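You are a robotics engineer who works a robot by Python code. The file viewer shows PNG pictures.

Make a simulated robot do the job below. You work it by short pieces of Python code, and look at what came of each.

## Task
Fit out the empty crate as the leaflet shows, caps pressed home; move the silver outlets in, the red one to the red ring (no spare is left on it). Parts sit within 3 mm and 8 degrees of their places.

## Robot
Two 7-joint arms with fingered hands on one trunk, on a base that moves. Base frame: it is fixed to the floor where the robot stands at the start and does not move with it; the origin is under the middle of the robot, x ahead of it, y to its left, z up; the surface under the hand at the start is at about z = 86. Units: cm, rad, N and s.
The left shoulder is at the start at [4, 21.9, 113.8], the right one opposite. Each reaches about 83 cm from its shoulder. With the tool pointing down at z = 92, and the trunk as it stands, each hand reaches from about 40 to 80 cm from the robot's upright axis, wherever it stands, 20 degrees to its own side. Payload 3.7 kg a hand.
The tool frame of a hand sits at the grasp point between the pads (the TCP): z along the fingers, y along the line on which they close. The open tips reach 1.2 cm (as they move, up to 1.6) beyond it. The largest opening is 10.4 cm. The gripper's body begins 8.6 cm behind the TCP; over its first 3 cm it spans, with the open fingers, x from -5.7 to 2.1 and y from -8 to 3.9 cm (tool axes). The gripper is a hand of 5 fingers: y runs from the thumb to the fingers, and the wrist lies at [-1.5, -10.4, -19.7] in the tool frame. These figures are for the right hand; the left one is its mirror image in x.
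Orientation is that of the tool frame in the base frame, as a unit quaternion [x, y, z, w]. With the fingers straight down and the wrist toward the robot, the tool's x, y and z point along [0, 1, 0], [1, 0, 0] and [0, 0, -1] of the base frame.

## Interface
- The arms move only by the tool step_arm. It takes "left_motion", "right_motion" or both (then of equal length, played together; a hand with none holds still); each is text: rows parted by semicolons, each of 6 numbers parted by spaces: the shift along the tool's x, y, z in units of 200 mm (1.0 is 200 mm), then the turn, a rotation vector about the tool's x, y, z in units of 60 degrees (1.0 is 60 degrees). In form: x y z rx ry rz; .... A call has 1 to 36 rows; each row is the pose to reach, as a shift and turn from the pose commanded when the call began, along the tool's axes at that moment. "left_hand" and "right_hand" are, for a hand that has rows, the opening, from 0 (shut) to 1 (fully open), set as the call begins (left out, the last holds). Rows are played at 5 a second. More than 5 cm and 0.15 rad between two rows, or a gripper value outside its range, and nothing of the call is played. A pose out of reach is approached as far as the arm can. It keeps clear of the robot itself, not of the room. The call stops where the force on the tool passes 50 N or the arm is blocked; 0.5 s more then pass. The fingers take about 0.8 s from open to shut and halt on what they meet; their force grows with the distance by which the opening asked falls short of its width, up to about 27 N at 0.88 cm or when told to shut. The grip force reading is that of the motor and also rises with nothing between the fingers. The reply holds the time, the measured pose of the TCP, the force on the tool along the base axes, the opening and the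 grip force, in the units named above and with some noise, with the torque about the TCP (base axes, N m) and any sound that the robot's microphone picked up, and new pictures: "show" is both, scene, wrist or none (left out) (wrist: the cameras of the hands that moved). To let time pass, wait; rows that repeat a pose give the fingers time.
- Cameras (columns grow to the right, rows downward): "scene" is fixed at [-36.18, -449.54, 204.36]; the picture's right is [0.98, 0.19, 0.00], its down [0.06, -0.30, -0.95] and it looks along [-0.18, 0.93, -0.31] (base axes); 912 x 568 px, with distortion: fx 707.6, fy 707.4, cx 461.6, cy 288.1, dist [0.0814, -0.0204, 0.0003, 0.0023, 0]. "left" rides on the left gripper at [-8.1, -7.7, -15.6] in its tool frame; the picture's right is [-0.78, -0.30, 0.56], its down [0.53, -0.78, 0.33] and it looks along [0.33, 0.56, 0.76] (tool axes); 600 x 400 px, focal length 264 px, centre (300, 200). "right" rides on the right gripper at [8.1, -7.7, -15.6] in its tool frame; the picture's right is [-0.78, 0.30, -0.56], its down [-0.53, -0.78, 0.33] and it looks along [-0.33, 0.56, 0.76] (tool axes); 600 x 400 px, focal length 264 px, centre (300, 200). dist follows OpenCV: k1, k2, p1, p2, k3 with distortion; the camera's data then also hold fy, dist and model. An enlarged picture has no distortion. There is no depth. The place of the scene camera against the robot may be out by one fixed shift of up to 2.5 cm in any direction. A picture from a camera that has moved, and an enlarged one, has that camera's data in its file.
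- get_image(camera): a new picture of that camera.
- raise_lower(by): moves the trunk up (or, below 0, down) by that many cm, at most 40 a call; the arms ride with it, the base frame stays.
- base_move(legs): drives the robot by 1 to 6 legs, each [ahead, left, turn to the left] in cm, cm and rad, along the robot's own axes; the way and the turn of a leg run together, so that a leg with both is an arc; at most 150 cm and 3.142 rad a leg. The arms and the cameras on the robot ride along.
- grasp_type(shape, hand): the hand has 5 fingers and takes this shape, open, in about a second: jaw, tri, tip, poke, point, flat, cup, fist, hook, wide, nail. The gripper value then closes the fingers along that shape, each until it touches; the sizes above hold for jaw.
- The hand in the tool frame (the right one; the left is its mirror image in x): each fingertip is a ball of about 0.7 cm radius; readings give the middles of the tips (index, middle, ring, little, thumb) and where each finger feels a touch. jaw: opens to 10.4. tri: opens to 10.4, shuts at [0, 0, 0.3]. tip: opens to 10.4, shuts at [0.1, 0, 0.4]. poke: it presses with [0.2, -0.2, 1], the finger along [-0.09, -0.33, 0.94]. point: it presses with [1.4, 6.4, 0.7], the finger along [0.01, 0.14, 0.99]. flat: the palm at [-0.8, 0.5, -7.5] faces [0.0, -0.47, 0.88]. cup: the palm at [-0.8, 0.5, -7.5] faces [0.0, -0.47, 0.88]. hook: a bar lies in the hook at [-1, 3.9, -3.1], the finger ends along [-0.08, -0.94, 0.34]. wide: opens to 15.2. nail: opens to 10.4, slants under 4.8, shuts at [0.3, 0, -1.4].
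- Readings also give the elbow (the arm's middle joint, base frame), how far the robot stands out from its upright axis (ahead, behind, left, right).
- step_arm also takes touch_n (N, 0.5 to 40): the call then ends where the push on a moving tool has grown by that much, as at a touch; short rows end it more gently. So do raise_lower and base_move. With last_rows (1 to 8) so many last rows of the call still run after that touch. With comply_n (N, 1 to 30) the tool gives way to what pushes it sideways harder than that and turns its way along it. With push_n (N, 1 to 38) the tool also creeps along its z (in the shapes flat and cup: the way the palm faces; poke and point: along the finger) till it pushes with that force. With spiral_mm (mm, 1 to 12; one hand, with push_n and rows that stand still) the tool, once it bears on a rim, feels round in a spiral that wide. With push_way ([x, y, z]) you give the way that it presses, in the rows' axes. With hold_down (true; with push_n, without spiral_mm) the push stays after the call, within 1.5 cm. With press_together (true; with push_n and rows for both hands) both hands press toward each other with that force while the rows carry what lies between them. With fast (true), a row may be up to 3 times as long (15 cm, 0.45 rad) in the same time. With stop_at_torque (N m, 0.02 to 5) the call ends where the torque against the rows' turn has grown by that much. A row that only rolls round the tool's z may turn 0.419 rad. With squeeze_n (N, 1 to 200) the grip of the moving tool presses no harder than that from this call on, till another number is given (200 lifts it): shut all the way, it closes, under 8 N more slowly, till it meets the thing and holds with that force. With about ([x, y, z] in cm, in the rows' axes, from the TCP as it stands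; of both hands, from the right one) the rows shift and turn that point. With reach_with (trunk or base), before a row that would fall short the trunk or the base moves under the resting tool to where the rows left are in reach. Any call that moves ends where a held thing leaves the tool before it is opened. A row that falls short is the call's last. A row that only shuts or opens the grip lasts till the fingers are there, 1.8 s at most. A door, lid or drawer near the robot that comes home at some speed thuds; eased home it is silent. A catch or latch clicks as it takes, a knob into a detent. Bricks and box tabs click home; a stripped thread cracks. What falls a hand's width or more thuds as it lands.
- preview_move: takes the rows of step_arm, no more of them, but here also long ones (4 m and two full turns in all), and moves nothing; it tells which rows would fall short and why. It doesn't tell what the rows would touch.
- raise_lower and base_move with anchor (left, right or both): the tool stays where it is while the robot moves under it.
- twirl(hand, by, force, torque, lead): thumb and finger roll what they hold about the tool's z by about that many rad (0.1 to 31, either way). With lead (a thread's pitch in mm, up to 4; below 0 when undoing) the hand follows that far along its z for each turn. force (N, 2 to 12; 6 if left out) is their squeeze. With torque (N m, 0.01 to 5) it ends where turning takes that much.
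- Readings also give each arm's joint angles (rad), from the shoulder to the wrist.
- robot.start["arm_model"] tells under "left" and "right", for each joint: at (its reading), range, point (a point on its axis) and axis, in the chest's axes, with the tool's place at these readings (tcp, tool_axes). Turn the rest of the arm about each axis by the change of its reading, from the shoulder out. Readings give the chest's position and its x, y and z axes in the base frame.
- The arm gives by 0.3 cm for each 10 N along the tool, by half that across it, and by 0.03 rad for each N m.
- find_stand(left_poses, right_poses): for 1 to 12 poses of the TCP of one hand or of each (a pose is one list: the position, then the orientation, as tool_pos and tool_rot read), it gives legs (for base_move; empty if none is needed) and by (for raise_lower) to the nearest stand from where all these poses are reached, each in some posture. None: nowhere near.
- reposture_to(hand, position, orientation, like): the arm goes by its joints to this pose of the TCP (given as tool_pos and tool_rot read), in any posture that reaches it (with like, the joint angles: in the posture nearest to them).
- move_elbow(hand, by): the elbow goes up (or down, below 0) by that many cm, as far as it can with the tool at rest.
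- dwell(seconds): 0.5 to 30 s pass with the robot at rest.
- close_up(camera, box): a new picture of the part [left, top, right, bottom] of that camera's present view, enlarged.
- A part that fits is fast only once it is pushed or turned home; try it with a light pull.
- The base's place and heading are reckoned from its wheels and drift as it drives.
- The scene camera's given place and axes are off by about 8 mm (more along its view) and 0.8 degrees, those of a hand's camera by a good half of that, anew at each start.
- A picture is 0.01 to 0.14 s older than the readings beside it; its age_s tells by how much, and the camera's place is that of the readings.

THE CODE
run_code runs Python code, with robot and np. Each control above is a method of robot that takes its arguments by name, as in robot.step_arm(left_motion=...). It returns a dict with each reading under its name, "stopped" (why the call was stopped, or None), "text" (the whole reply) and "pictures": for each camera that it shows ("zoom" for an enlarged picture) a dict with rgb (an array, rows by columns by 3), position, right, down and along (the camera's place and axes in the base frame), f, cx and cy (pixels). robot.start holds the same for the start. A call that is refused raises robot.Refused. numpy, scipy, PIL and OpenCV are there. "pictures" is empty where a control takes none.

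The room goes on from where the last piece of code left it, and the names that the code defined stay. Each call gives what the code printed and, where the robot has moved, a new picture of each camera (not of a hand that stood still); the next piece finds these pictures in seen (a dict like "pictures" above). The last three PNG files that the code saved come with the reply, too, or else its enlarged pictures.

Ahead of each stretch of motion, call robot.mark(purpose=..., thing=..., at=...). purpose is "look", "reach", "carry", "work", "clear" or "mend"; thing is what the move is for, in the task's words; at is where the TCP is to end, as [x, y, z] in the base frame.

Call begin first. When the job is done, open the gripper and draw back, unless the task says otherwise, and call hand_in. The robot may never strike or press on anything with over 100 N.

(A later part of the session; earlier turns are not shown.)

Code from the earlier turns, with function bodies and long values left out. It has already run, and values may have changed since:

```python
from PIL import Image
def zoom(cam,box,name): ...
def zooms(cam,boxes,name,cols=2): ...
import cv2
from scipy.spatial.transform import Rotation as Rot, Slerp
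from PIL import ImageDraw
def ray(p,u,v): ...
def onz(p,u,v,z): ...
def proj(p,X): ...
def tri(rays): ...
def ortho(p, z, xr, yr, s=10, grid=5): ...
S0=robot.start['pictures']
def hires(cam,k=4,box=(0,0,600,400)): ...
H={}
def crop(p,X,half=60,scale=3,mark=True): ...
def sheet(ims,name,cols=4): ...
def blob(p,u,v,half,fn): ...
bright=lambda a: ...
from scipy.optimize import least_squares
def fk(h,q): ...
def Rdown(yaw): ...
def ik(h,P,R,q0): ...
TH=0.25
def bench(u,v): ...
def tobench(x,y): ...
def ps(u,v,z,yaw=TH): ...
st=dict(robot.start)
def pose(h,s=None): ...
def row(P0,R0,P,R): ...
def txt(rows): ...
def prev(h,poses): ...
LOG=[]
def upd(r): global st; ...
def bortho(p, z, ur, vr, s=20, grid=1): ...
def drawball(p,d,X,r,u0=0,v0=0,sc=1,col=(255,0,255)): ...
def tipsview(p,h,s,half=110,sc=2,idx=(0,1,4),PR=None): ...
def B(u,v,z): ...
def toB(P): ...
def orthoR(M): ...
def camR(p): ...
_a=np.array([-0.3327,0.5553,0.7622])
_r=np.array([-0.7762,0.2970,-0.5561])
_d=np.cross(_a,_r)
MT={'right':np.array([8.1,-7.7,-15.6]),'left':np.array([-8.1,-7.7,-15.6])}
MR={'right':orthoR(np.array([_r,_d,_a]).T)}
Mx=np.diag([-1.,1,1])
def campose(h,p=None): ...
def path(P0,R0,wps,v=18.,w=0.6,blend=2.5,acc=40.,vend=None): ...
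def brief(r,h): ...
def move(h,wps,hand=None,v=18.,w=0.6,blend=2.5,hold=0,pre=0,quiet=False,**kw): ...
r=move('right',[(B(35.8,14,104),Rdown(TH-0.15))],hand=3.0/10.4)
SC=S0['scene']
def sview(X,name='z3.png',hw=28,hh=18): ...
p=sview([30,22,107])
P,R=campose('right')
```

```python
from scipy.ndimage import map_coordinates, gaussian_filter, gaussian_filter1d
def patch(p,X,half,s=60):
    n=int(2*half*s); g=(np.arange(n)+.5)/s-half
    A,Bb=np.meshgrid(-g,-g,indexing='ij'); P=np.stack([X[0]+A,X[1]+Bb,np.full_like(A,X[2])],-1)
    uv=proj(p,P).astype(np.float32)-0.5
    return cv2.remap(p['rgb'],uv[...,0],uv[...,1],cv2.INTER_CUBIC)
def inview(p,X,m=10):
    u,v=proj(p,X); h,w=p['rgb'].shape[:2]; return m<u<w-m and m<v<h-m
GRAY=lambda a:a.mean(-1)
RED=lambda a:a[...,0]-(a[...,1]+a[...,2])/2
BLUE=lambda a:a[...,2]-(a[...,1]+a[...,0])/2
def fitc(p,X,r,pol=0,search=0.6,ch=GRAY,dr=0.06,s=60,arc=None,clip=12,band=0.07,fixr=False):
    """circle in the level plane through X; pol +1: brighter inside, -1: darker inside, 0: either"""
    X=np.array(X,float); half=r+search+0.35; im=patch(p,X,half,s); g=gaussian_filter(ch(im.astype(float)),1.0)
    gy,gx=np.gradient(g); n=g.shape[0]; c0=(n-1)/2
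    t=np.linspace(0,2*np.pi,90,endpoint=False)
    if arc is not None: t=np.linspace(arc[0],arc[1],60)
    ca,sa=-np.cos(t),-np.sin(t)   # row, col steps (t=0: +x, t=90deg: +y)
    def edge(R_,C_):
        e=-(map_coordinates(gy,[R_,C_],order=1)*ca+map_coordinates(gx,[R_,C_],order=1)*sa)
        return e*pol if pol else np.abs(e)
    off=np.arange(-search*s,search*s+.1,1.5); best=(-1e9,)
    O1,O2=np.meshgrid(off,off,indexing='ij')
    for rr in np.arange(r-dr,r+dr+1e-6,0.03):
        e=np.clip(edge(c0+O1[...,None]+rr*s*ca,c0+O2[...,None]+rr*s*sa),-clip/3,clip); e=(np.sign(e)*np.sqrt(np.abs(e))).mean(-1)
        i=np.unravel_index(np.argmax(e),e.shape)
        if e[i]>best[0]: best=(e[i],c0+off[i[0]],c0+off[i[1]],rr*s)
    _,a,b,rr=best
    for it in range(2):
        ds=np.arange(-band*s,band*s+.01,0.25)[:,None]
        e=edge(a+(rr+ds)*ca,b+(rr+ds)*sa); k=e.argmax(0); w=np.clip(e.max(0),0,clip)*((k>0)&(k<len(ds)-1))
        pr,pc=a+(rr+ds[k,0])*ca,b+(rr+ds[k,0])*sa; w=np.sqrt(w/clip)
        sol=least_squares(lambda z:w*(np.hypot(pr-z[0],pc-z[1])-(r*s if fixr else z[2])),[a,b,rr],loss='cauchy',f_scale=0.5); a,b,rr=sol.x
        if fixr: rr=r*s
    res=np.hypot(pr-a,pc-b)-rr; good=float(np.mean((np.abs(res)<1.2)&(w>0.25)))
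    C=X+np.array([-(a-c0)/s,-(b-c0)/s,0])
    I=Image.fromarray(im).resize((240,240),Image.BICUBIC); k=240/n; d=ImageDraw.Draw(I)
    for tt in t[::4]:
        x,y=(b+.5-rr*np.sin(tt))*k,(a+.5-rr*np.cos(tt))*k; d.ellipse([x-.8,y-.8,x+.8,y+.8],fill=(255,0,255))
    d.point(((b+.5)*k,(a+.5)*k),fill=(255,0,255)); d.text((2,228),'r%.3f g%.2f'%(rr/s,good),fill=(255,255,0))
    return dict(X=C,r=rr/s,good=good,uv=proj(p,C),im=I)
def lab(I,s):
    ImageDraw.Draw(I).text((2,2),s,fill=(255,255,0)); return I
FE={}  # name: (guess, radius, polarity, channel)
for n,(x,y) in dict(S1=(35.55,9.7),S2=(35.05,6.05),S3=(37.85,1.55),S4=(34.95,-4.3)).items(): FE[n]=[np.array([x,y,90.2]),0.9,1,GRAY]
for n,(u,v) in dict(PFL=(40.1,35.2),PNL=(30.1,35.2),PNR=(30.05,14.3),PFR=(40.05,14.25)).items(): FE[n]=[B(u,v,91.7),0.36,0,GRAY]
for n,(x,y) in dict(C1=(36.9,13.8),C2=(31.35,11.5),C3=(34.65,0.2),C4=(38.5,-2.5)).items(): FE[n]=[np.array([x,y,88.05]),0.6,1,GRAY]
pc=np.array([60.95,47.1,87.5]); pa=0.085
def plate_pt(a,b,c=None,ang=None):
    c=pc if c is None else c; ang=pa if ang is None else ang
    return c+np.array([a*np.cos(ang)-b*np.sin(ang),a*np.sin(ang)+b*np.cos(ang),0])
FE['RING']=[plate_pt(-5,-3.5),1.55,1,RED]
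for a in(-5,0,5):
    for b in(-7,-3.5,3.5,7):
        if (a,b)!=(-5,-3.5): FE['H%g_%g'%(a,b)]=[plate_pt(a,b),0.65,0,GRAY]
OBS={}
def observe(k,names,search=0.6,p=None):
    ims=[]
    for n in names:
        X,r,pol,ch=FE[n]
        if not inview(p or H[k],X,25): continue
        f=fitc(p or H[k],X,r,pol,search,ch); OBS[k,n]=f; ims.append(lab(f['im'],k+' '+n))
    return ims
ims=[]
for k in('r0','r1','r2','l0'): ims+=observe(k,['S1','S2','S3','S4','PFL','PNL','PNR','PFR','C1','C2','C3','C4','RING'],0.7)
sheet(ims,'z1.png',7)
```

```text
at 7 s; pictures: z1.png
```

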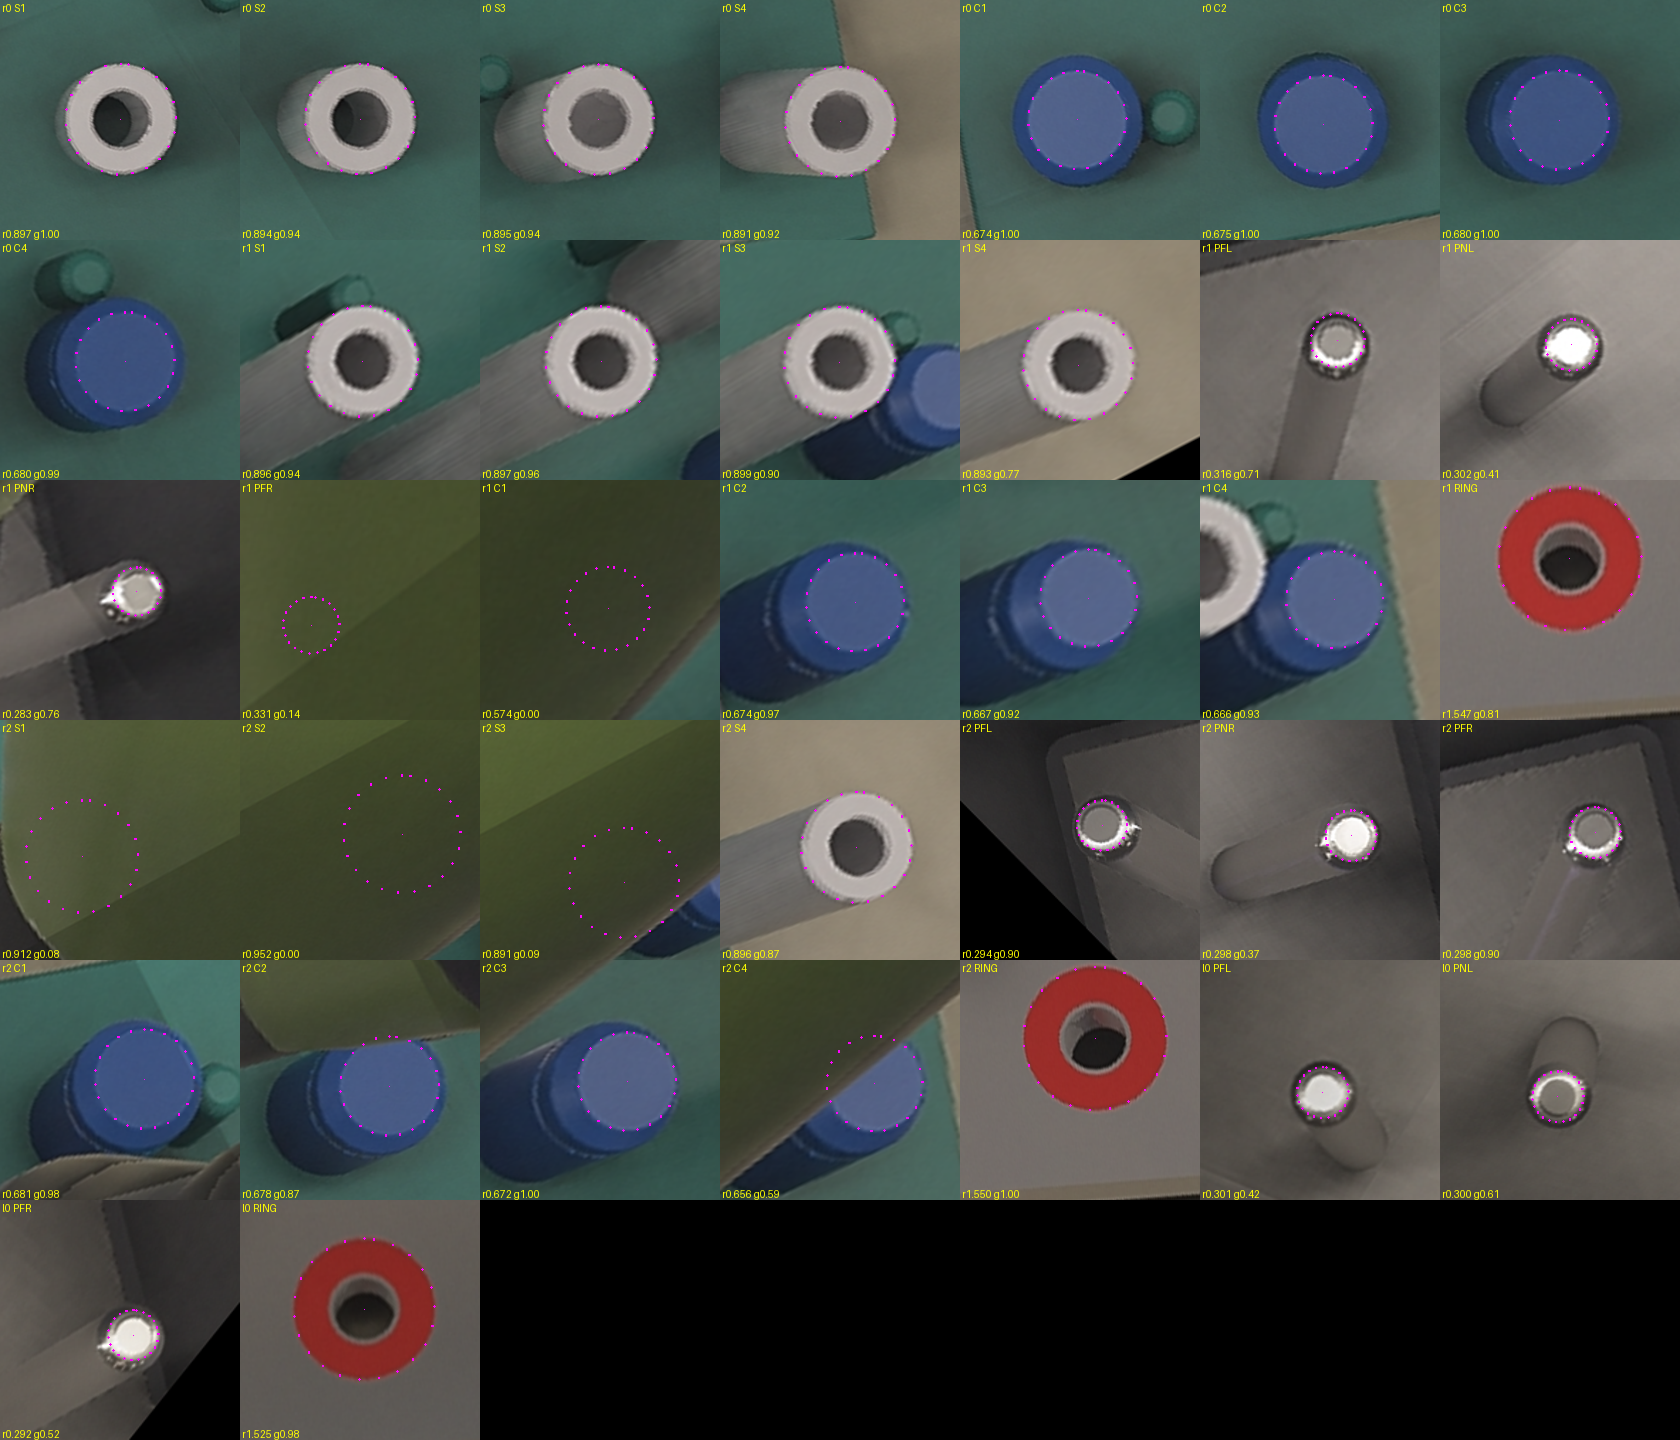

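```python
for n in('PFL','PNL','PNR','PFR'): FE[n][1]=0.21
for n in('C1','C2','C3','C4'): FE[n][1]=0.675
for key in [('r1','PFR'),('r1','C1'),('r2','S1'),('r2','S2'),('r2','S3'),('r2','C4')]: OBS.pop(key)
ims=[]
for (k,n),f in list(OBS.items()):
    if n[0]=='P':
        g=fitc(H[k],f['X'],0.21,0,0.1,dr=0.0,s=100,band=0.04,clip=8); OBS[k,n]=g; ims.append(lab(g['im'],k+' '+n))
g=fitc(H['r0'],[35.25,23.6,91.7],0.21,1,0.3,dr=0,s=100,band=0.04); OBS['r0','PFR']=g; ims.append(lab(g['im'],'r0 PFR'))
HN=[n for n in FE if n[0]=='H']
for k in('r0','r1','r2','l0'):
    off=OBS[k,'RING']['X']-FE['RING'][0] if (k,'RING') in OBS else np.zeros(3)
    for n in HN:
        X=FE[n][0]+off
        if inview(H[k],X,25):
            g=fitc(H[k],X,0.65,0,0.3,dr=0.0,clip=3,band=0.05); OBS[k,n]=g; ims.append(lab(g['im'],k+' '+n))
sheet([i.resize((200,200)) for i in ims],'z1.png',8)
```

```text
at 7 s; pictures: z1.png
```

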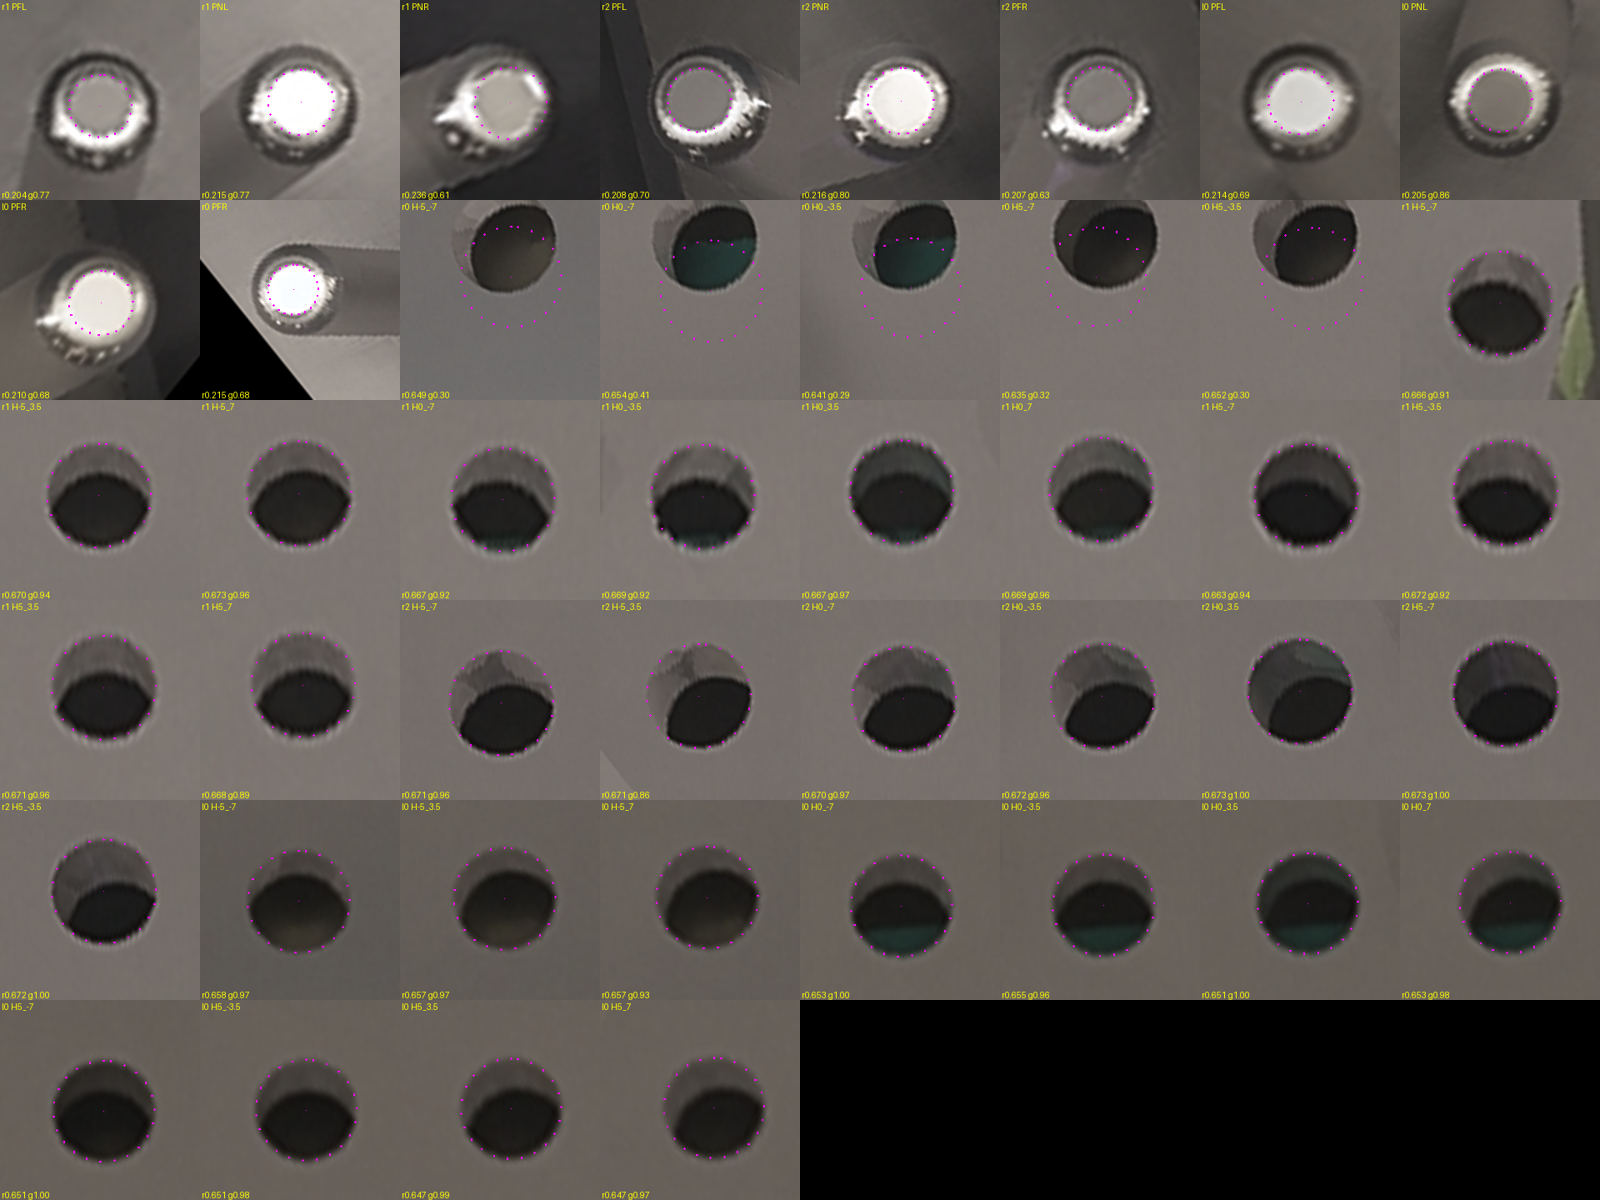

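```python
for n in HN:
    if ('r0',n) in OBS:
        g=fitc(H['r0'],FE[n][0]+[0.6,0,0],0.665,0,0.3,dr=0.0,clip=3,band=0.05); OBS['r0',n]=g; print(n,g['good'],g['r'])
CAL={'right':np.zeros(7),'left':np.zeros(7)}
def truecam(p,cal=None,drift=None):
    h=p['cam']; c=CAL[h] if cal is None else cal
    P,R=campose(h,p); Rc=R@Rot.from_rotvec(c[3:6]).as_matrix()@MR[h]; o=P+R@(MT[h]+c[:3])
    if drift is not None:
        Rz=Rot.from_euler('z',drift[2]).as_matrix(); o=Rz@o+[drift[0],drift[1],0]; Rc=Rz@Rc
    q=dict(p); q.update(position=o,right=Rc[:,0],down=Rc[:,1],along=Rc[:,2],f=p['f']*(1+c[6])); return q
PRI=[]  # extra residuals: functions of (cal, points)
def grp(n): return 'H' if n=='RING' else n[0]
def BA(cur=1,verbose=True,fprior=0.0005,mingood=0.55):
    ob=[(k,n,f['uv']) for (k,n),f in OBS.items() if f['good']>mingood]
    names=sorted({n for _,n,_ in ob}); ks=sorted({k for k,_,_ in ob}); stands=sorted({H[k]['stand'] for k in ks}-{cur})
    gs=sorted({grp(n) for n in names})
    x0=np.r_[CAL['right'],CAL['left'],np.zeros(3*len(stands)),[np.mean([FE[n][0][2] for n in names if grp(n)==g]) for g in gs],np.concatenate([FE[n][0] for n in names])]
    i0=14+3*len(stands); i1=i0+len(gs)
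    byk={k:([names.index(n) for kk,n,_ in ob if kk==k],np.array([uv for kk,_,uv in ob if kk==k])) for k in ks}
    gi=np.array([gs.index(grp(n)) for n in names]); G0=np.array([FE[n][0] for n in names])
    def unpack(x): return {'right':x[:7],'left':x[7:14]},{s:x[14+3*i:17+3*i] for i,s in enumerate(stands)},x[i0:i1],x[i1:].reshape(-1,3)
    def res(x,rep=False):
        cal,dr,gz,Pn=unpack(x); out=[]
        for k in ks:
            p=H[k]; q=truecam(p,cal[p['cam']],dr.get(p['stand'])); idx,uv=byk[k]
            e=(proj(q,Pn[idx])-uv)/p['f']*((Pn[idx]-q['position'])@q['along'])[:,None]   # cm
            if rep: print(k,len(idx),'rms mm %.2f'%(10*np.sqrt((e**2).mean())),'worst',names[idx[np.abs(e).max(1).argmax()]],'%.2f'%(10*np.abs(e).max()))
            out.append(e.ravel()/0.015)
        for h in cal: out+=[cal[h][:3]/0.35,cal[h][3:6]/0.006,cal[h][6:]/fprior]
        for s in dr: out.append(dr[s]/[0.6,0.6,0.01])
        out.append((Pn[:,2]-gz[gi])/0.02); out.append((Pn-G0).ravel()/20)
        pts=dict(zip(names,Pn))
        for f in PRI: out.append(np.atleast_1d(f(cal,pts)))
        return np.concatenate(out)
    s=least_squares(res,x0,x_scale='jac',loss='soft_l1',f_scale=2.0)
    cal,dr,gz,Pn=unpack(s.x); cov=np.linalg.pinv(s.jac.T@s.jac); sd=np.sqrt(np.diag(cov))
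    if verbose:
        res(s.x,True)
        for i,h in enumerate(('right','left')): print(h,'dt',cal[h][:3],'+-',sd[7*i:7*i+3],'dr deg',np.degrees(cal[h][3:6]),'+-',np.degrees(sd[7*i+3:7*i+6]),'df',cal[h][6])
        print('drift',dr,'heights',dict(zip(gs,np.round(gz,3))))
    for h in cal: CAL[h]=cal[h].copy()
    for n,X in zip(names,Pn): FE[n][0]=X.copy()
    return dr
DR=BA()
for n in FE: print(n,toB(FE[n][0]))
```

```text
H-5_-7 0.9333333333333333 0.671165917435968
H0_-7 0.9777777777777777 0.6716875775918264
H0_-3.5 0.9444444444444444 0.6717615940874223
H5_-7 1.0 0.6707296930160714
H5_-3.5 0.9777777777777777 0.6718531276834427
l0 15 rms mm 0.03 worst PFR 0.09
r0 14 rms mm 0.04 worst C2 0.09
r1 22 rms mm 0.08 worst PNR 0.28
r2 15 rms mm 0.10 worst PNR 0.31
right dt [-0.09  -0.661 -0.045] +- [0.245 0.213 0.249] dr deg [ 0.503 -0.136 -0.014] +- [0.091 0.033 0.117] df -0.00015147729527339128
left dt [-0.346 -0.9    0.059] +- [0.231 0.211 0.249] dr deg [-0.254  0.188 -0.023] +- [0.105 0.092 0.12 ] df -6.454721894250229e-05
drift {0: array([ 0.083, -0.32 , -0.001])} heights {'C': np.float64(88.204), 'H': np.float64(87.338), 'P': np.float64(91.855), 'S': np.float64(90.183)}
S1 [35.808  0.297 90.18 ]
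S2 [34.422 -3.112 90.182]
S3 [36.019 -8.143 90.184]
S4 [ 31.709 -13.137  90.188]
PFL [39.173 34.8   91.851]
PNL [29.2   34.864 91.853]
PNR [29.054 13.922 91.866]
PFR [39.051 13.859 91.85 ]
C1 [38.101  3.989 88.2  ]
C2 [32.082  3.066 88.205]
C3 [32.557 -8.637 88.207]
C4 [ 35.576 -12.256  88.204]
RING [64.87  27.351 87.344]
H-5_-7 [64.263 23.906 87.347]
H-5_3.5 [66.054 34.233 87.337]
H-5_7 [66.641 37.676 87.337]
H0_-7 [69.182 23.052 87.34 ]
H0_-3.5 [69.779 26.494 87.338]
H0_3.5 [70.971 33.378 87.333]
H0_7 [71.555 36.824 87.338]
H5_-7 [74.098 22.197 87.335]
H5_-3.5 [74.697 25.64  87.331]
H5_3.5 [75.878 32.532 87.337]
H5_7 [76.468 35.971 87.338]
at 7 s; pictures: none, as the robot has not moved
```

```python
def snap(k,h,zoomk=4,box=(0,0,600,400)):
    H[k]=hires(h,zoomk,box); H[k]['stand']=STAND; H[k]['st']=dict(st); return H[k]
STAND=1
r=move('right',[(B(36.7,0.4,98),Rdown(TH-0.39)),(B(36.7,0.4,94),Rdown(TH-0.39))],blend=3.5)
snap('r3','right')
ims=observe('r3',['S1','S2','S3','S4','C1','C2','C3','C4'],1.1)
for n in('PNR','PFR'):
    g=fitc(H['r3'],FE[n][0],0.36,0,1.1); g=fitc(H['r3'],g['X'],0.21,0,0.12,dr=0.0,s=100,band=0.04,clip=8); OBS['r3',n]=g; ims.append(lab(g['im'],n))
sheet(ims,'z1.png',5)
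```

```text
t 9.1 stop None | B [36.832  0.397 94.049] F [0.2, 0.1, 0.0] T [0.01, -0.02, 0.01] w 3.05 g 0.0
  tips [0.89, 2.21, 0.42] [-0.87, 2.16, 0.37] [0.0, -2.24, 0.26] {"right joints allow a turn about the tool's z of": [5.061, -0.873]}
at 9 s; pictures: scene, right, z1.png
```

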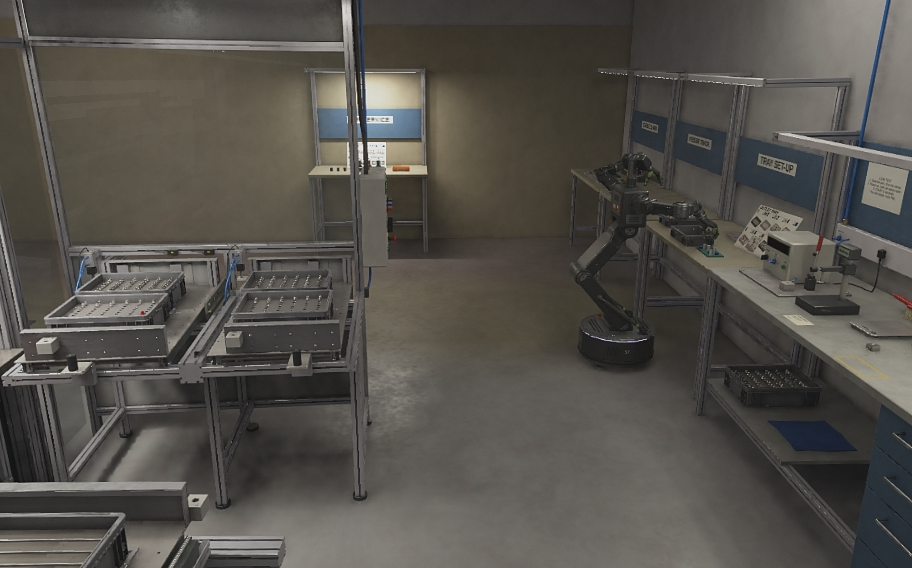

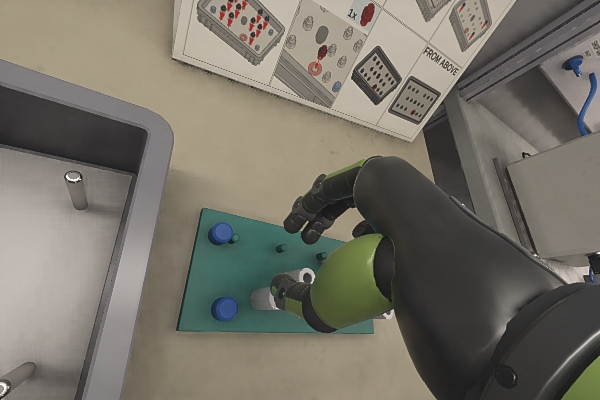

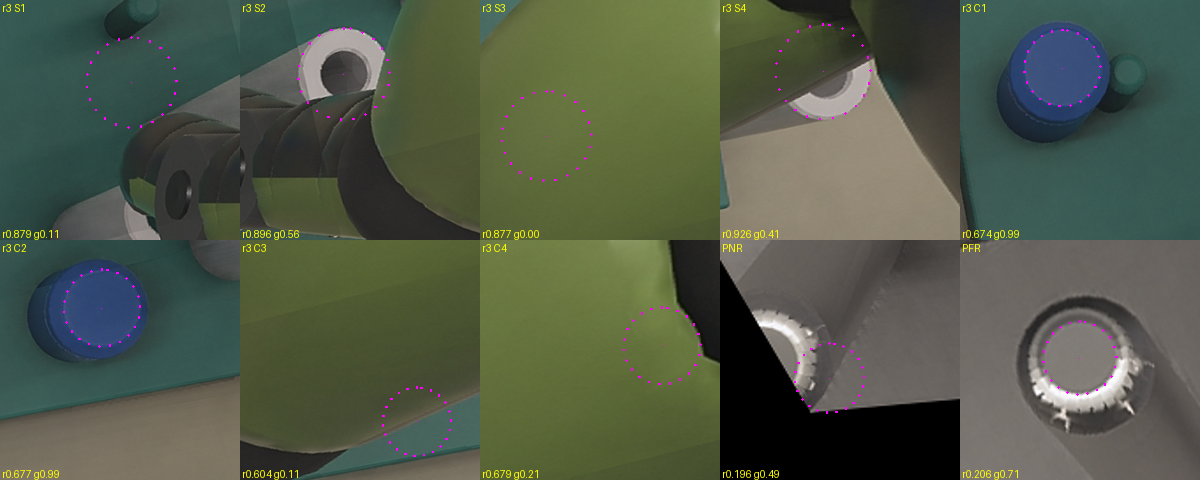

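```python
for n in('S1','S3','S4','C3','C4','PNR'): OBS.pop(('r3',n))
DR=BA()
for n in ['S1','S2','S3','S4','PFL','PNL','PNR','PFR','C1','C2','C3','C4']: print(n,toB(FE[n][0]))
p=robot.close_up(camera='right',box=[380,65,455,135])['pictures']['zoom']; 
Image.fromarray(p['rgb']).resize((1200,800),Image.BICUBIC).save('z1.png')
p=sview([35.5,9.7,94],'z2.png')
```

```text
l0 15 rms mm 0.05 worst H5_-7 0.11
r0 14 rms mm 0.11 worst S4 0.21
r1 22 rms mm 0.11 worst PFL 0.42
r2 15 rms mm 0.18 worst C2 0.37
r3 4 rms mm 0.16 worst PFR 0.28
right dt [-0.296  0.822 -0.015] +- [0.093 0.094 0.252] dr deg [ 0.927 -0.32  -0.129] +- [0.079 0.026 0.069] df -0.0006054380982612846
left dt [-0.389  0.352  0.135] +- [0.112 0.107 0.252] dr deg [ 0.074 -0.088 -0.232] +- [0.098 0.087 0.068] df -7.458274875150577e-05
drift {0: array([ 0.287, -0.119, -0.002])} heights {'C': np.float64(88.072), 'H': np.float64(86.744), 'P': np.float64(91.585), 'S': np.float64(90.057)}
S1 [37.103 -0.231 90.035]
S2 [35.717 -3.656 90.05 ]
S3 [37.323 -8.7   90.057]
S4 [ 32.997 -13.737  90.091]
PFL [40.431 34.43  91.559]
PNL [30.408 34.486 91.582]
PNR [30.3   13.368 91.596]
PFR [40.361 13.386 91.602]
C1 [39.374  3.476 88.053]
C2 [33.339  2.531 88.065]
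C3 [33.828 -9.218 88.09 ]
C4 [ 36.867 -12.833  88.081]
at 9 s; pictures: z1.png, z2.png
```

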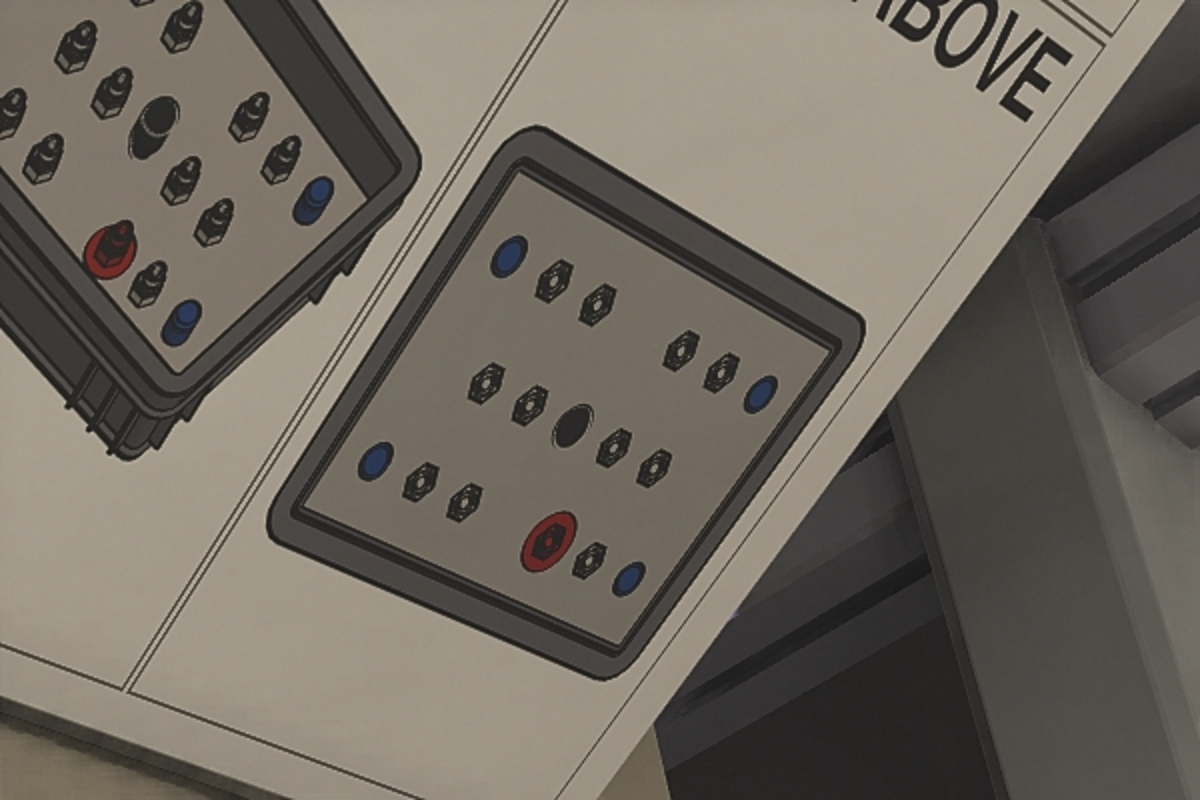

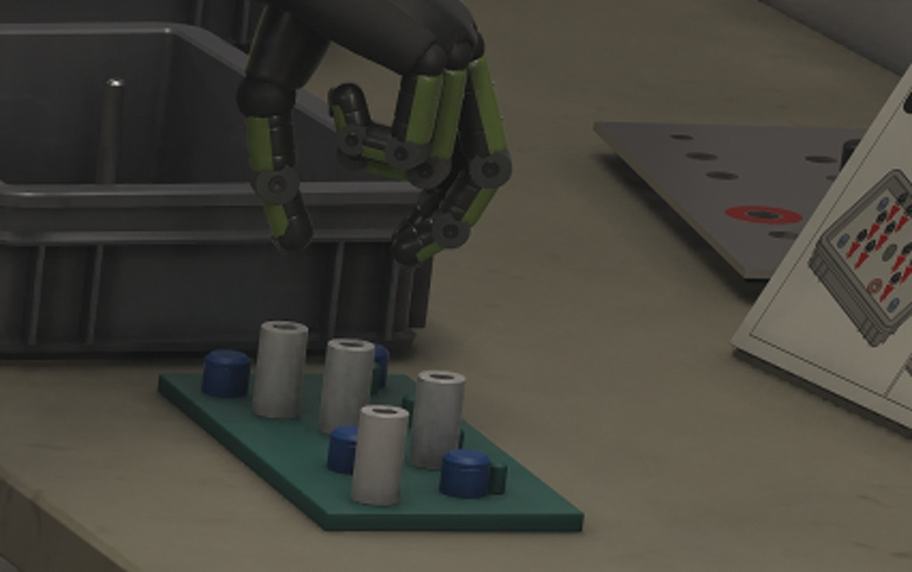

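```python
H['r0']['st']=H['l0']['st']=dict(robot.start); H['r1']['st']=H['l1']['st']=LOG[1]
def meanpose(p):
    h=p['cam']; P,R=campose(h,p); P2,R2=pose(h,p['st'])
    return (P+P2)/2, Rot.from_rotvec(0.35*Rot.from_matrix(R2@R.T).as_rotvec()).as_matrix()@R
def toolpose(p,e=None,drift=None):
    if 'mp' not in p: p['mp']=meanpose(p)
    P,R=p['mp']; e=p.get('e',np.zeros(6)) if e is None else e
    P=P+e[:3]; R=Rot.from_rotvec(e[3:]).as_matrix()@R
    if drift is not None:
        Rz=Rot.from_euler('z',drift[2]).as_matrix(); P=Rz@P+[drift[0],drift[1],0]; R=Rz@R
    return P,R
def truecam(p,cal=None,drift=None,e=None):
    h=p['cam']; c=CAL[h] if cal is None else cal
    P,R=toolpose(p,e,drift); Rc=R@Rot.from_rotvec(c[3:6]).as_matrix()@MR[h]; o=P+R@(MT[h]+c[:3])
    q=dict(p); q.update(position=o,right=Rc[:,0],down=Rc[:,1],along=Rc[:,2]); return q
GEO=[]
for a,b,d in[('PFL','PFR',21),('PNL','PNR',21),('PFL','PNL',10),('PFR','PNR',10),('H5_7','H5_-7',14),('H-5_7','H-5_-7',14),('H0_7','H0_-7',14),('H5_7','H-5_7',10),('H5_-7','H-5_-7',10)]: GEO.append((a,b,d))
def BA(cur=1,verbose=True,mingood=0.55,geo=0.02,keys=None):
    ob=[(k,n,f['uv']) for (k,n),f in OBS.items() if f['good']>mingood and (keys is None or k in keys)]
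    names=sorted({n for _,n,_ in ob}); ks=sorted({k for k,_,_ in ob}); stands=sorted({H[k]['stand'] for k in ks}-{cur})
    gs=sorted({grp(n) for n in names})
    x0=np.r_[CAL['right'][:6],CAL['left'][:6],np.zeros(3*len(stands)),np.concatenate([H[k].get('e',np.zeros(6)) for k in ks]),[np.mean([FE[n][0][2] for n in names if grp(n)==g]) for g in gs],np.concatenate([FE[n][0] for n in names])]
    ie=12+3*len(stands); i0=ie+6*len(ks); i1=i0+len(gs)
    byk={k:([names.index(n) for kk,n,_ in ob if kk==k],np.array([uv for kk,_,uv in ob if kk==k])) for k in ks}
    gi=np.array([gs.index(grp(n)) for n in names]); G0=np.array([FE[n][0] for n in names])
    GG=[(names.index(a),names.index(b),d) for a,b,d in GEO if a in names and b in names]
    def unpack(x): return {'right':x[:6],'left':x[6:12]},{s:x[12+3*i:15+3*i] for i,s in enumerate(stands)},x[ie:i0].reshape(-1,6),x[i0:i1],x[i1:].reshape(-1,3)
    def res(x,rep=False):
        cal,dr,E,gz,Pn=unpack(x); out=[]
        for k,ek in zip(ks,E):
            p=H[k]; q=truecam(p,cal[p['cam']],dr.get(p['stand']),ek); idx,uv=byk[k]
            e=(proj(q,Pn[idx])-uv)/p['f']*((Pn[idx]-q['position'])@q['along'])[:,None]
            if rep: print(k,len(idx),'rms mm %.2f'%(10*np.sqrt((e**2).mean())),'worst',names[idx[np.abs(e).max(1).argmax()]],'%.2f'%(10*np.abs(e).max()),'e',ek[:3],ek[3:]*1000)
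            out.append(e.ravel()/0.01)
        out.append((E/[.06,.06,.06,.001,.001,.001]).ravel())
        for h in cal: out+=[cal[h][:3]/0.3,cal[h][3:6]/0.005]
        for s in dr: out.append(dr[s]/[0.6,0.6,0.01])
        out.append((Pn[:,2]-gz[gi])/0.015); out.append((Pn-G0).ravel()/20)
        out.append([(np.linalg.norm(Pn[a]-Pn[b])-d)/geo for a,b,d in GG])
        pts=dict(zip(names,Pn))
        for f in PRI: out.append(np.atleast_1d(f(cal,pts)))
        return np.concatenate(out)
    s=least_squares(res,x0,x_scale='jac',loss='soft_l1',f_scale=2.5,max_nfev=40)
    cal,dr,E,gz,Pn=unpack(s.x); sd=np.sqrt(np.diag(np.linalg.pinv(s.jac.T@s.jac)))
    if verbose:
        res(s.x,True)
        for i,h in enumerate(('right','left')): print(h,'dt',cal[h][:3],'+-',sd[6*i:6*i+3],'dr deg',np.degrees(cal[h][3:6]),'+-',np.degrees(sd[6*i+3:6*i+6]))
        print('drift',dr,'heights',{g:round(float(z),3) for g,z in zip(gs,gz)})
    for h in cal: CAL[h]=cal[h].copy()
    for k,ek in zip(ks,E): H[k]['e']=ek.copy()
    for n,X in zip(names,Pn): FE[n][0]=X.copy()
    return dr
DR=BA()
for n in ['S1','S2','S3','S4','PFL','PNL','PNR','PFR','C1','C2','C3','C4']: print(n,toB(FE[n][0]))
q=truecam(H['r3'])
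sheet([bortho(q,FE['S2'][0][2],(29,42),(-7,6),60),bortho(q,FE['S2'][0][2]-3.6,(29,42),(-7,6),60)],'z1.png',2)
SZ3=p
```

```text
l0 15 rms mm 0.01 worst H5_-3.5 0.04 e [-0.004 -0.008 -0.001] [ 0.217 -0.241  0.084]
r0 14 rms mm 0.02 worst C1 0.04 e [0.005 0.007 0.01 ] [ 0.313  0.188 -0.137]
r1 22 rms mm 0.04 worst PNR 0.19 e [0.035 0.031 0.018] [-0.664 -0.236 -1.131]
r2 15 rms mm 0.04 worst PNR 0.16 e [-0.036 -0.027 -0.007] [0.335 0.274 1.215]
r3 4 rms mm 0.02 worst C1 0.04 e [-0.    -0.002 -0.021] [-0.056 -0.1    0.163]
right dt [ 0.06   0.223 -0.018] +- [0.187 0.165 0.215] dr deg [ 0.336 -0.062 -0.164] +- [0.082 0.062 0.149]
left dt [-0.213 -0.108  0.017] +- [0.189 0.191 0.215] dr deg [-0.351  0.275 -0.11 ] +- [0.099 0.092 0.158]
drift {0: array([ 0.108, -0.135,  0.   ])} heights {'C': 88.114, 'H': 87.393, 'P': 91.791, 'S': 90.095}
S1 [36.903  0.321 90.094]
S2 [35.524 -3.103 90.094]
S3 [37.141 -8.142 90.097]
S4 [ 32.841 -13.156  90.093]
PFL [40.178 34.93  91.785]
PNL [30.182 34.968 91.792]
PNR [30.093 13.963 91.798]
PFR [40.104 13.932 91.788]
C1 [39.195  4.033 88.116]
C2 [33.166  3.087 88.115]
C3 [33.681 -8.642 88.112]
C4 [ 36.714 -12.266  88.113]
at 9 s; pictures: z1.png
```

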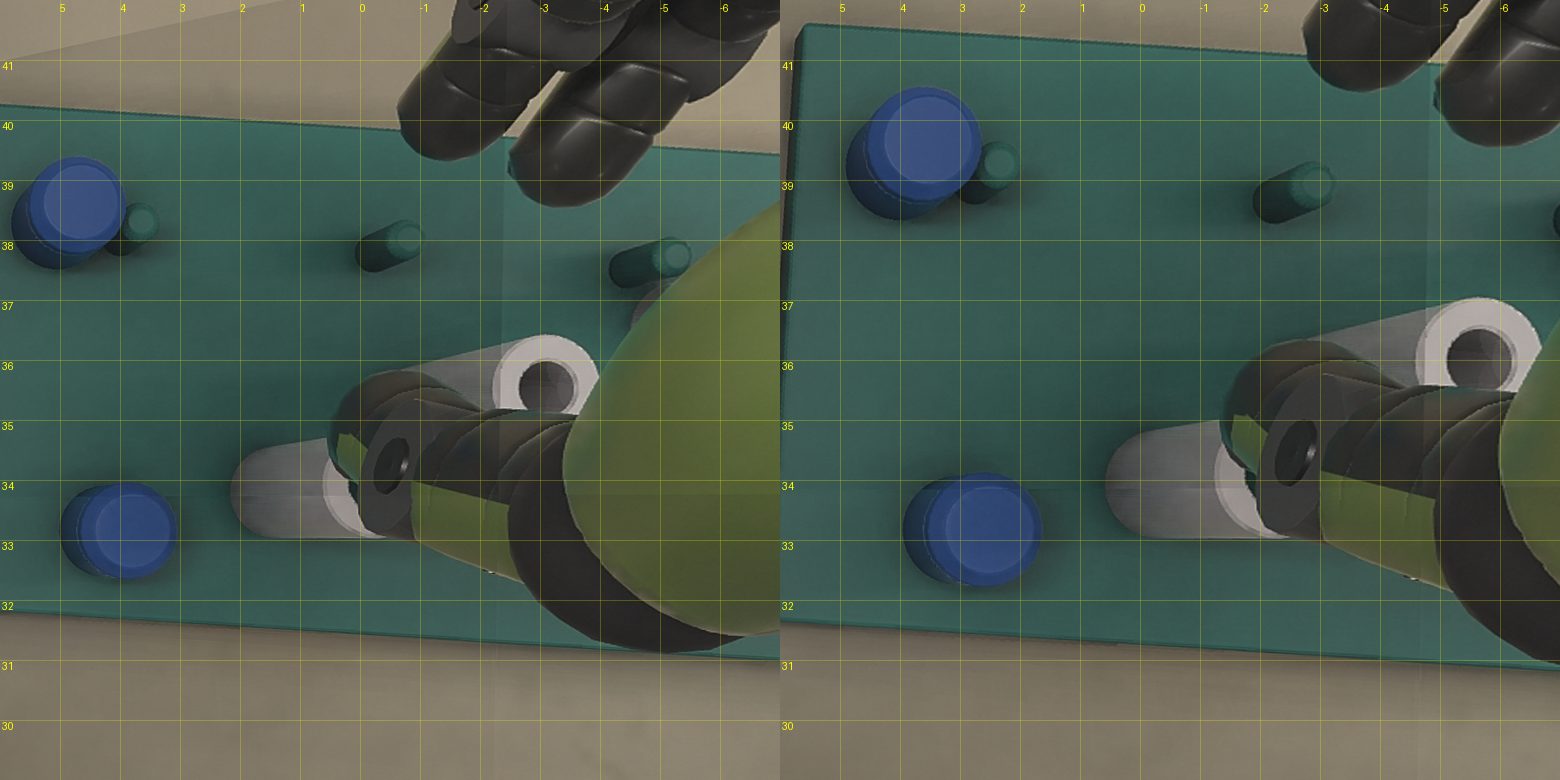

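```python
q=truecam(H['r3'])
f1=fitc(q,B(33.93,-0.3,90.095),0.895,1,0.1,dr=0,arc=(np.radians(80)+TH,np.radians(175)+TH),fixr=True)
f2=fitc(q,B(33.93,-0.3,86.5),0.895,0,0.1,dr=0,arc=(np.radians(15)+TH,np.radians(175)+TH),fixr=True,ch=RED,clip=4)
print(toB(f1['X']),f1['good'],toB(f2['X']),f2['good'])
FE['S1n']=[f1['X'].copy(),0.9,1,GRAY]
def circ3(p,d,X,r,u0=0,v0=0,sc=1,col=(255,0,255),R=np.eye(3)):
    t=np.linspace(0,2*np.pi,25); C=X+r*(np.outer(np.cos(t),R[:,0])+np.outer(np.sin(t),R[:,1]))
    for x,y in (proj(p,C)-[u0,v0])*sc: d.ellipse([x-.7,y-.7,x+.7,y+.7],fill=col)
def sover(p,off,h,PR,s,box,sc=3,extra=()):
    p=dict(p); p['cx']+=off[0]; p['cy']+=off[1]
    im=Image.fromarray(p['rgb']).crop(box).resize(((box[2]-box[0])*sc,(box[3]-box[1])*sc),Image.BICUBIC); d=ImageDraw.Draw(im)
    for n in ['S1n','S2','S3','S4','C1','C2','C3','C4','PFL','PNL','PFR','PNR']: circ3(p,d,FE[n][0],FE[n][1],box[0],box[1],sc)
    P,R=PR
    for i in(0,1,2,3,4): drawball(p,d,P+R@np.array(s[h+'_fingertips'][i]),0.7,box[0],box[1],sc,(0,255,255))
    return im
print([proj(SZ3,FE[n][0]) for n in('S1n','S2','S3','S4','C2','PFL')])
off=np.array([383.5,412])-proj(SZ3,FE['S4'][0]); print(off)
sover(SZ3,off,'right',toolpose(H['r3']),st,(190,130,540,520),3).save('z1.png')
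sheet([f1['im'],f2['im']],'z2.png')
```

```text
[33.917 -0.274 90.095] 0.85 [33.928 -0.309 86.5  ] 1.0
[array([385.745, 389.19 ]), array([453.173, 406.806]), array([544.102, 439.043]), array([486.91 , 474.146]), array([329.765, 416.01 ]), array([215.81 , 139.663])]
[-103.41   -62.146]
at 9 s; pictures: z1.png, z2.png
```

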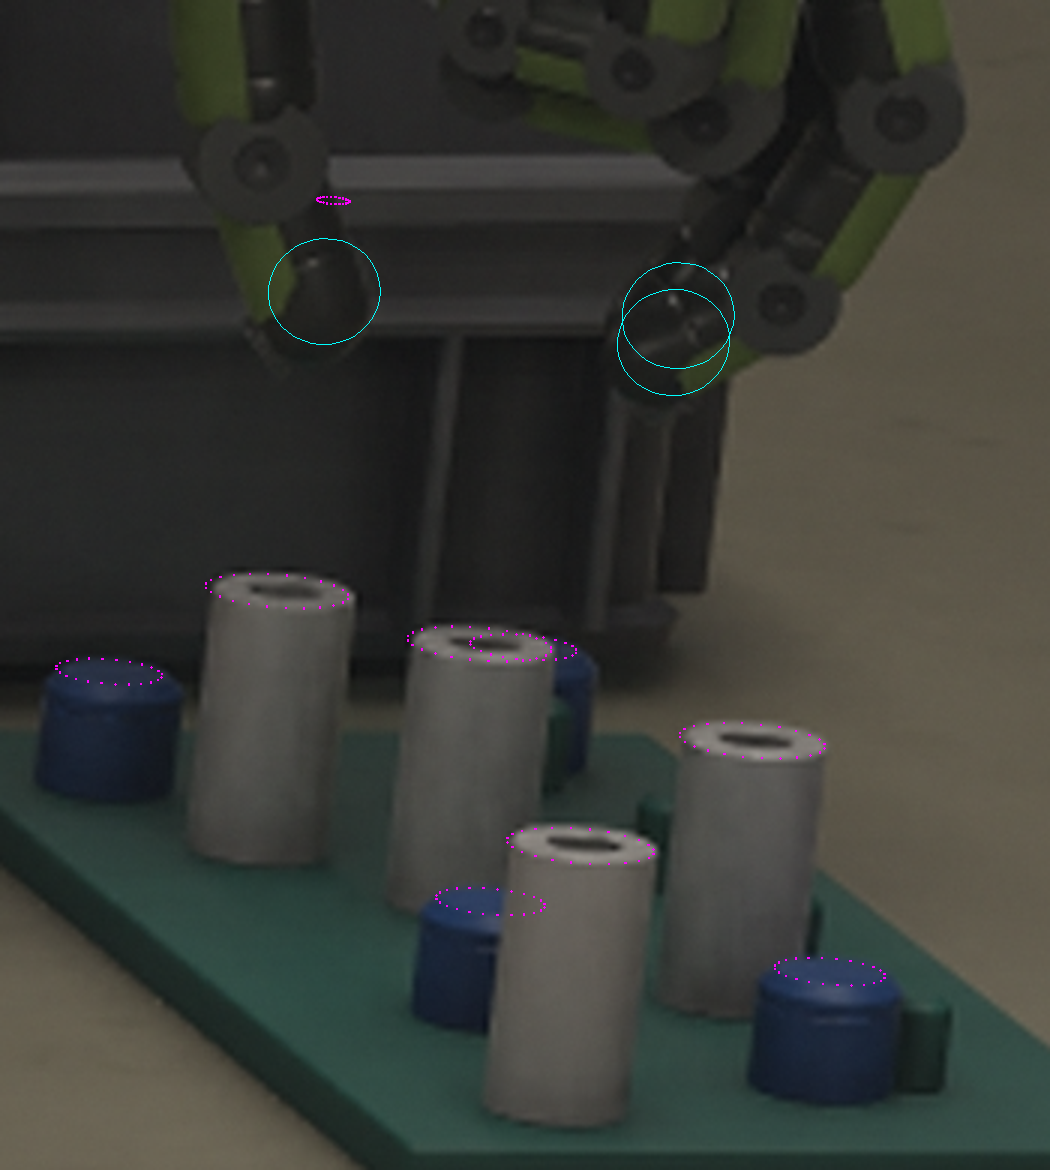

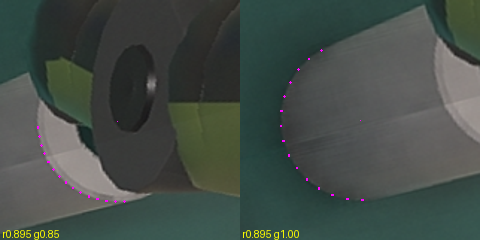

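```python
PRI[:]=[lambda cal,pts:(cal['right'][:3]-[0.03,0.42,-0.22])/0.04]
OBS['r3','S1n']=f1
DR=BA()
for n in ['S1n','S2','S3','S4','PFL','PNL','PNR','PFR','C1','C2','C3','C4']: print(n,toB(FE[n][0]))
off=np.array([384.0,412])-proj(SZ3,FE['S4'][0]); pS=dict(SZ3); pS['cx']+=off[0]; pS['cy']+=off[1]
P,R=toolpose(H['r3'])
def ontool(p,u,v,x,P,R):
    o,d=ray(p,u,v); o=R.T@(o-P); d=R.T@d; return o+d*(x-o[0])/d[0]
for n,(u,v,x) in dict(midDIP=(783,302,-1.6),midPIP=(901,117,-1.75),thIP=(262,164,-0.8),ringPIP=(706,120,-3.4),ringDIP=(492,72,-3.2),litPIP=(632,70,-4.9),litDIP=(487,30,-4.4),thtip=(312,312,0),midtip=(660,357,-0.87)).items():
    print(n,ontool(pS,190+u/3,130+v/3,x,P,R))
print('thMCP',ontool(pS,267,97,0,P,R))
sheet([bortho(truecam(H[k]),93.2,(23,47),(8,41),22) for k in('r1','r2')]+[bortho(truecam(H['r3']),93.2,(23,47),(8,41),22),bortho(truecam(H['l0'],drift=DR[0]),93.2,(23,47),(8,41),22)],'z1.png',2)
```

```text
l0 15 rms mm 0.01 worst H5_-3.5 0.04 e [ 0.003 -0.009  0.006] [ 0.195 -0.196  0.087]
r0 14 rms mm 0.02 worst C1 0.04 e [-0.001  0.008  0.013] [ 0.289  0.223 -0.059]
r1 22 rms mm 0.04 worst PNR 0.20 e [0.041 0.005 0.012] [-0.672 -0.297 -1.187]
r2 15 rms mm 0.04 worst PNR 0.16 e [-0.041 -0.033 -0.009] [0.324 0.218 1.172]
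r3 5 rms mm 0.02 worst C1 0.04 e [-0.001  0.028 -0.022] [-0.02  -0.115  0.184]
right dt [ 0.031  0.409 -0.214] +- [0.039 0.039 0.04 ] dr deg [ 0.351 -0.072 -0.142] +- [0.081 0.061 0.13 ]
left dt [-0.231  0.063 -0.16 ] +- [0.104 0.118 0.083] dr deg [-0.35  0.26 -0.09] +- [0.098 0.091 0.143]
drift {0: array([ 0.113, -0.126,  0.   ])} heights {'C': 88.303, 'H': 87.574, 'P': 91.978, 'S': 90.284}
S1n [34.076 -0.346 90.284]
S2 [35.681 -3.176 90.284]
S3 [37.297 -8.217 90.286]
S4 [ 32.994 -13.232  90.283]
PFL [40.351 34.861 91.972]
PNL [30.356 34.904 91.979]
PNR [30.258 13.896 91.986]
PFR [40.269 13.861 91.975]
C1 [39.355  3.961 88.305]
C2 [33.325  3.016 88.304]
C3 [33.836 -8.716 88.302]
C4 [ 36.868 -12.342  88.303]
midDIP [-1.6    3.612 -0.626]
midPIP [-1.75   4.792 -3.263]
thIP [-0.8   -3.03  -1.745]
ringPIP [-3.4    2.366 -3.403]
ringDIP [-3.2   -0.333 -3.777]
litPIP [-4.9    1.36  -4.339]
litDIP [-4.4   -0.469 -4.608]
thtip [ 0.    -2.192  0.391]
midtip [-0.87   2.186  0.418]
thMCP [-0.    -3.779 -5.073]
at 9 s; pictures: z1.png
```

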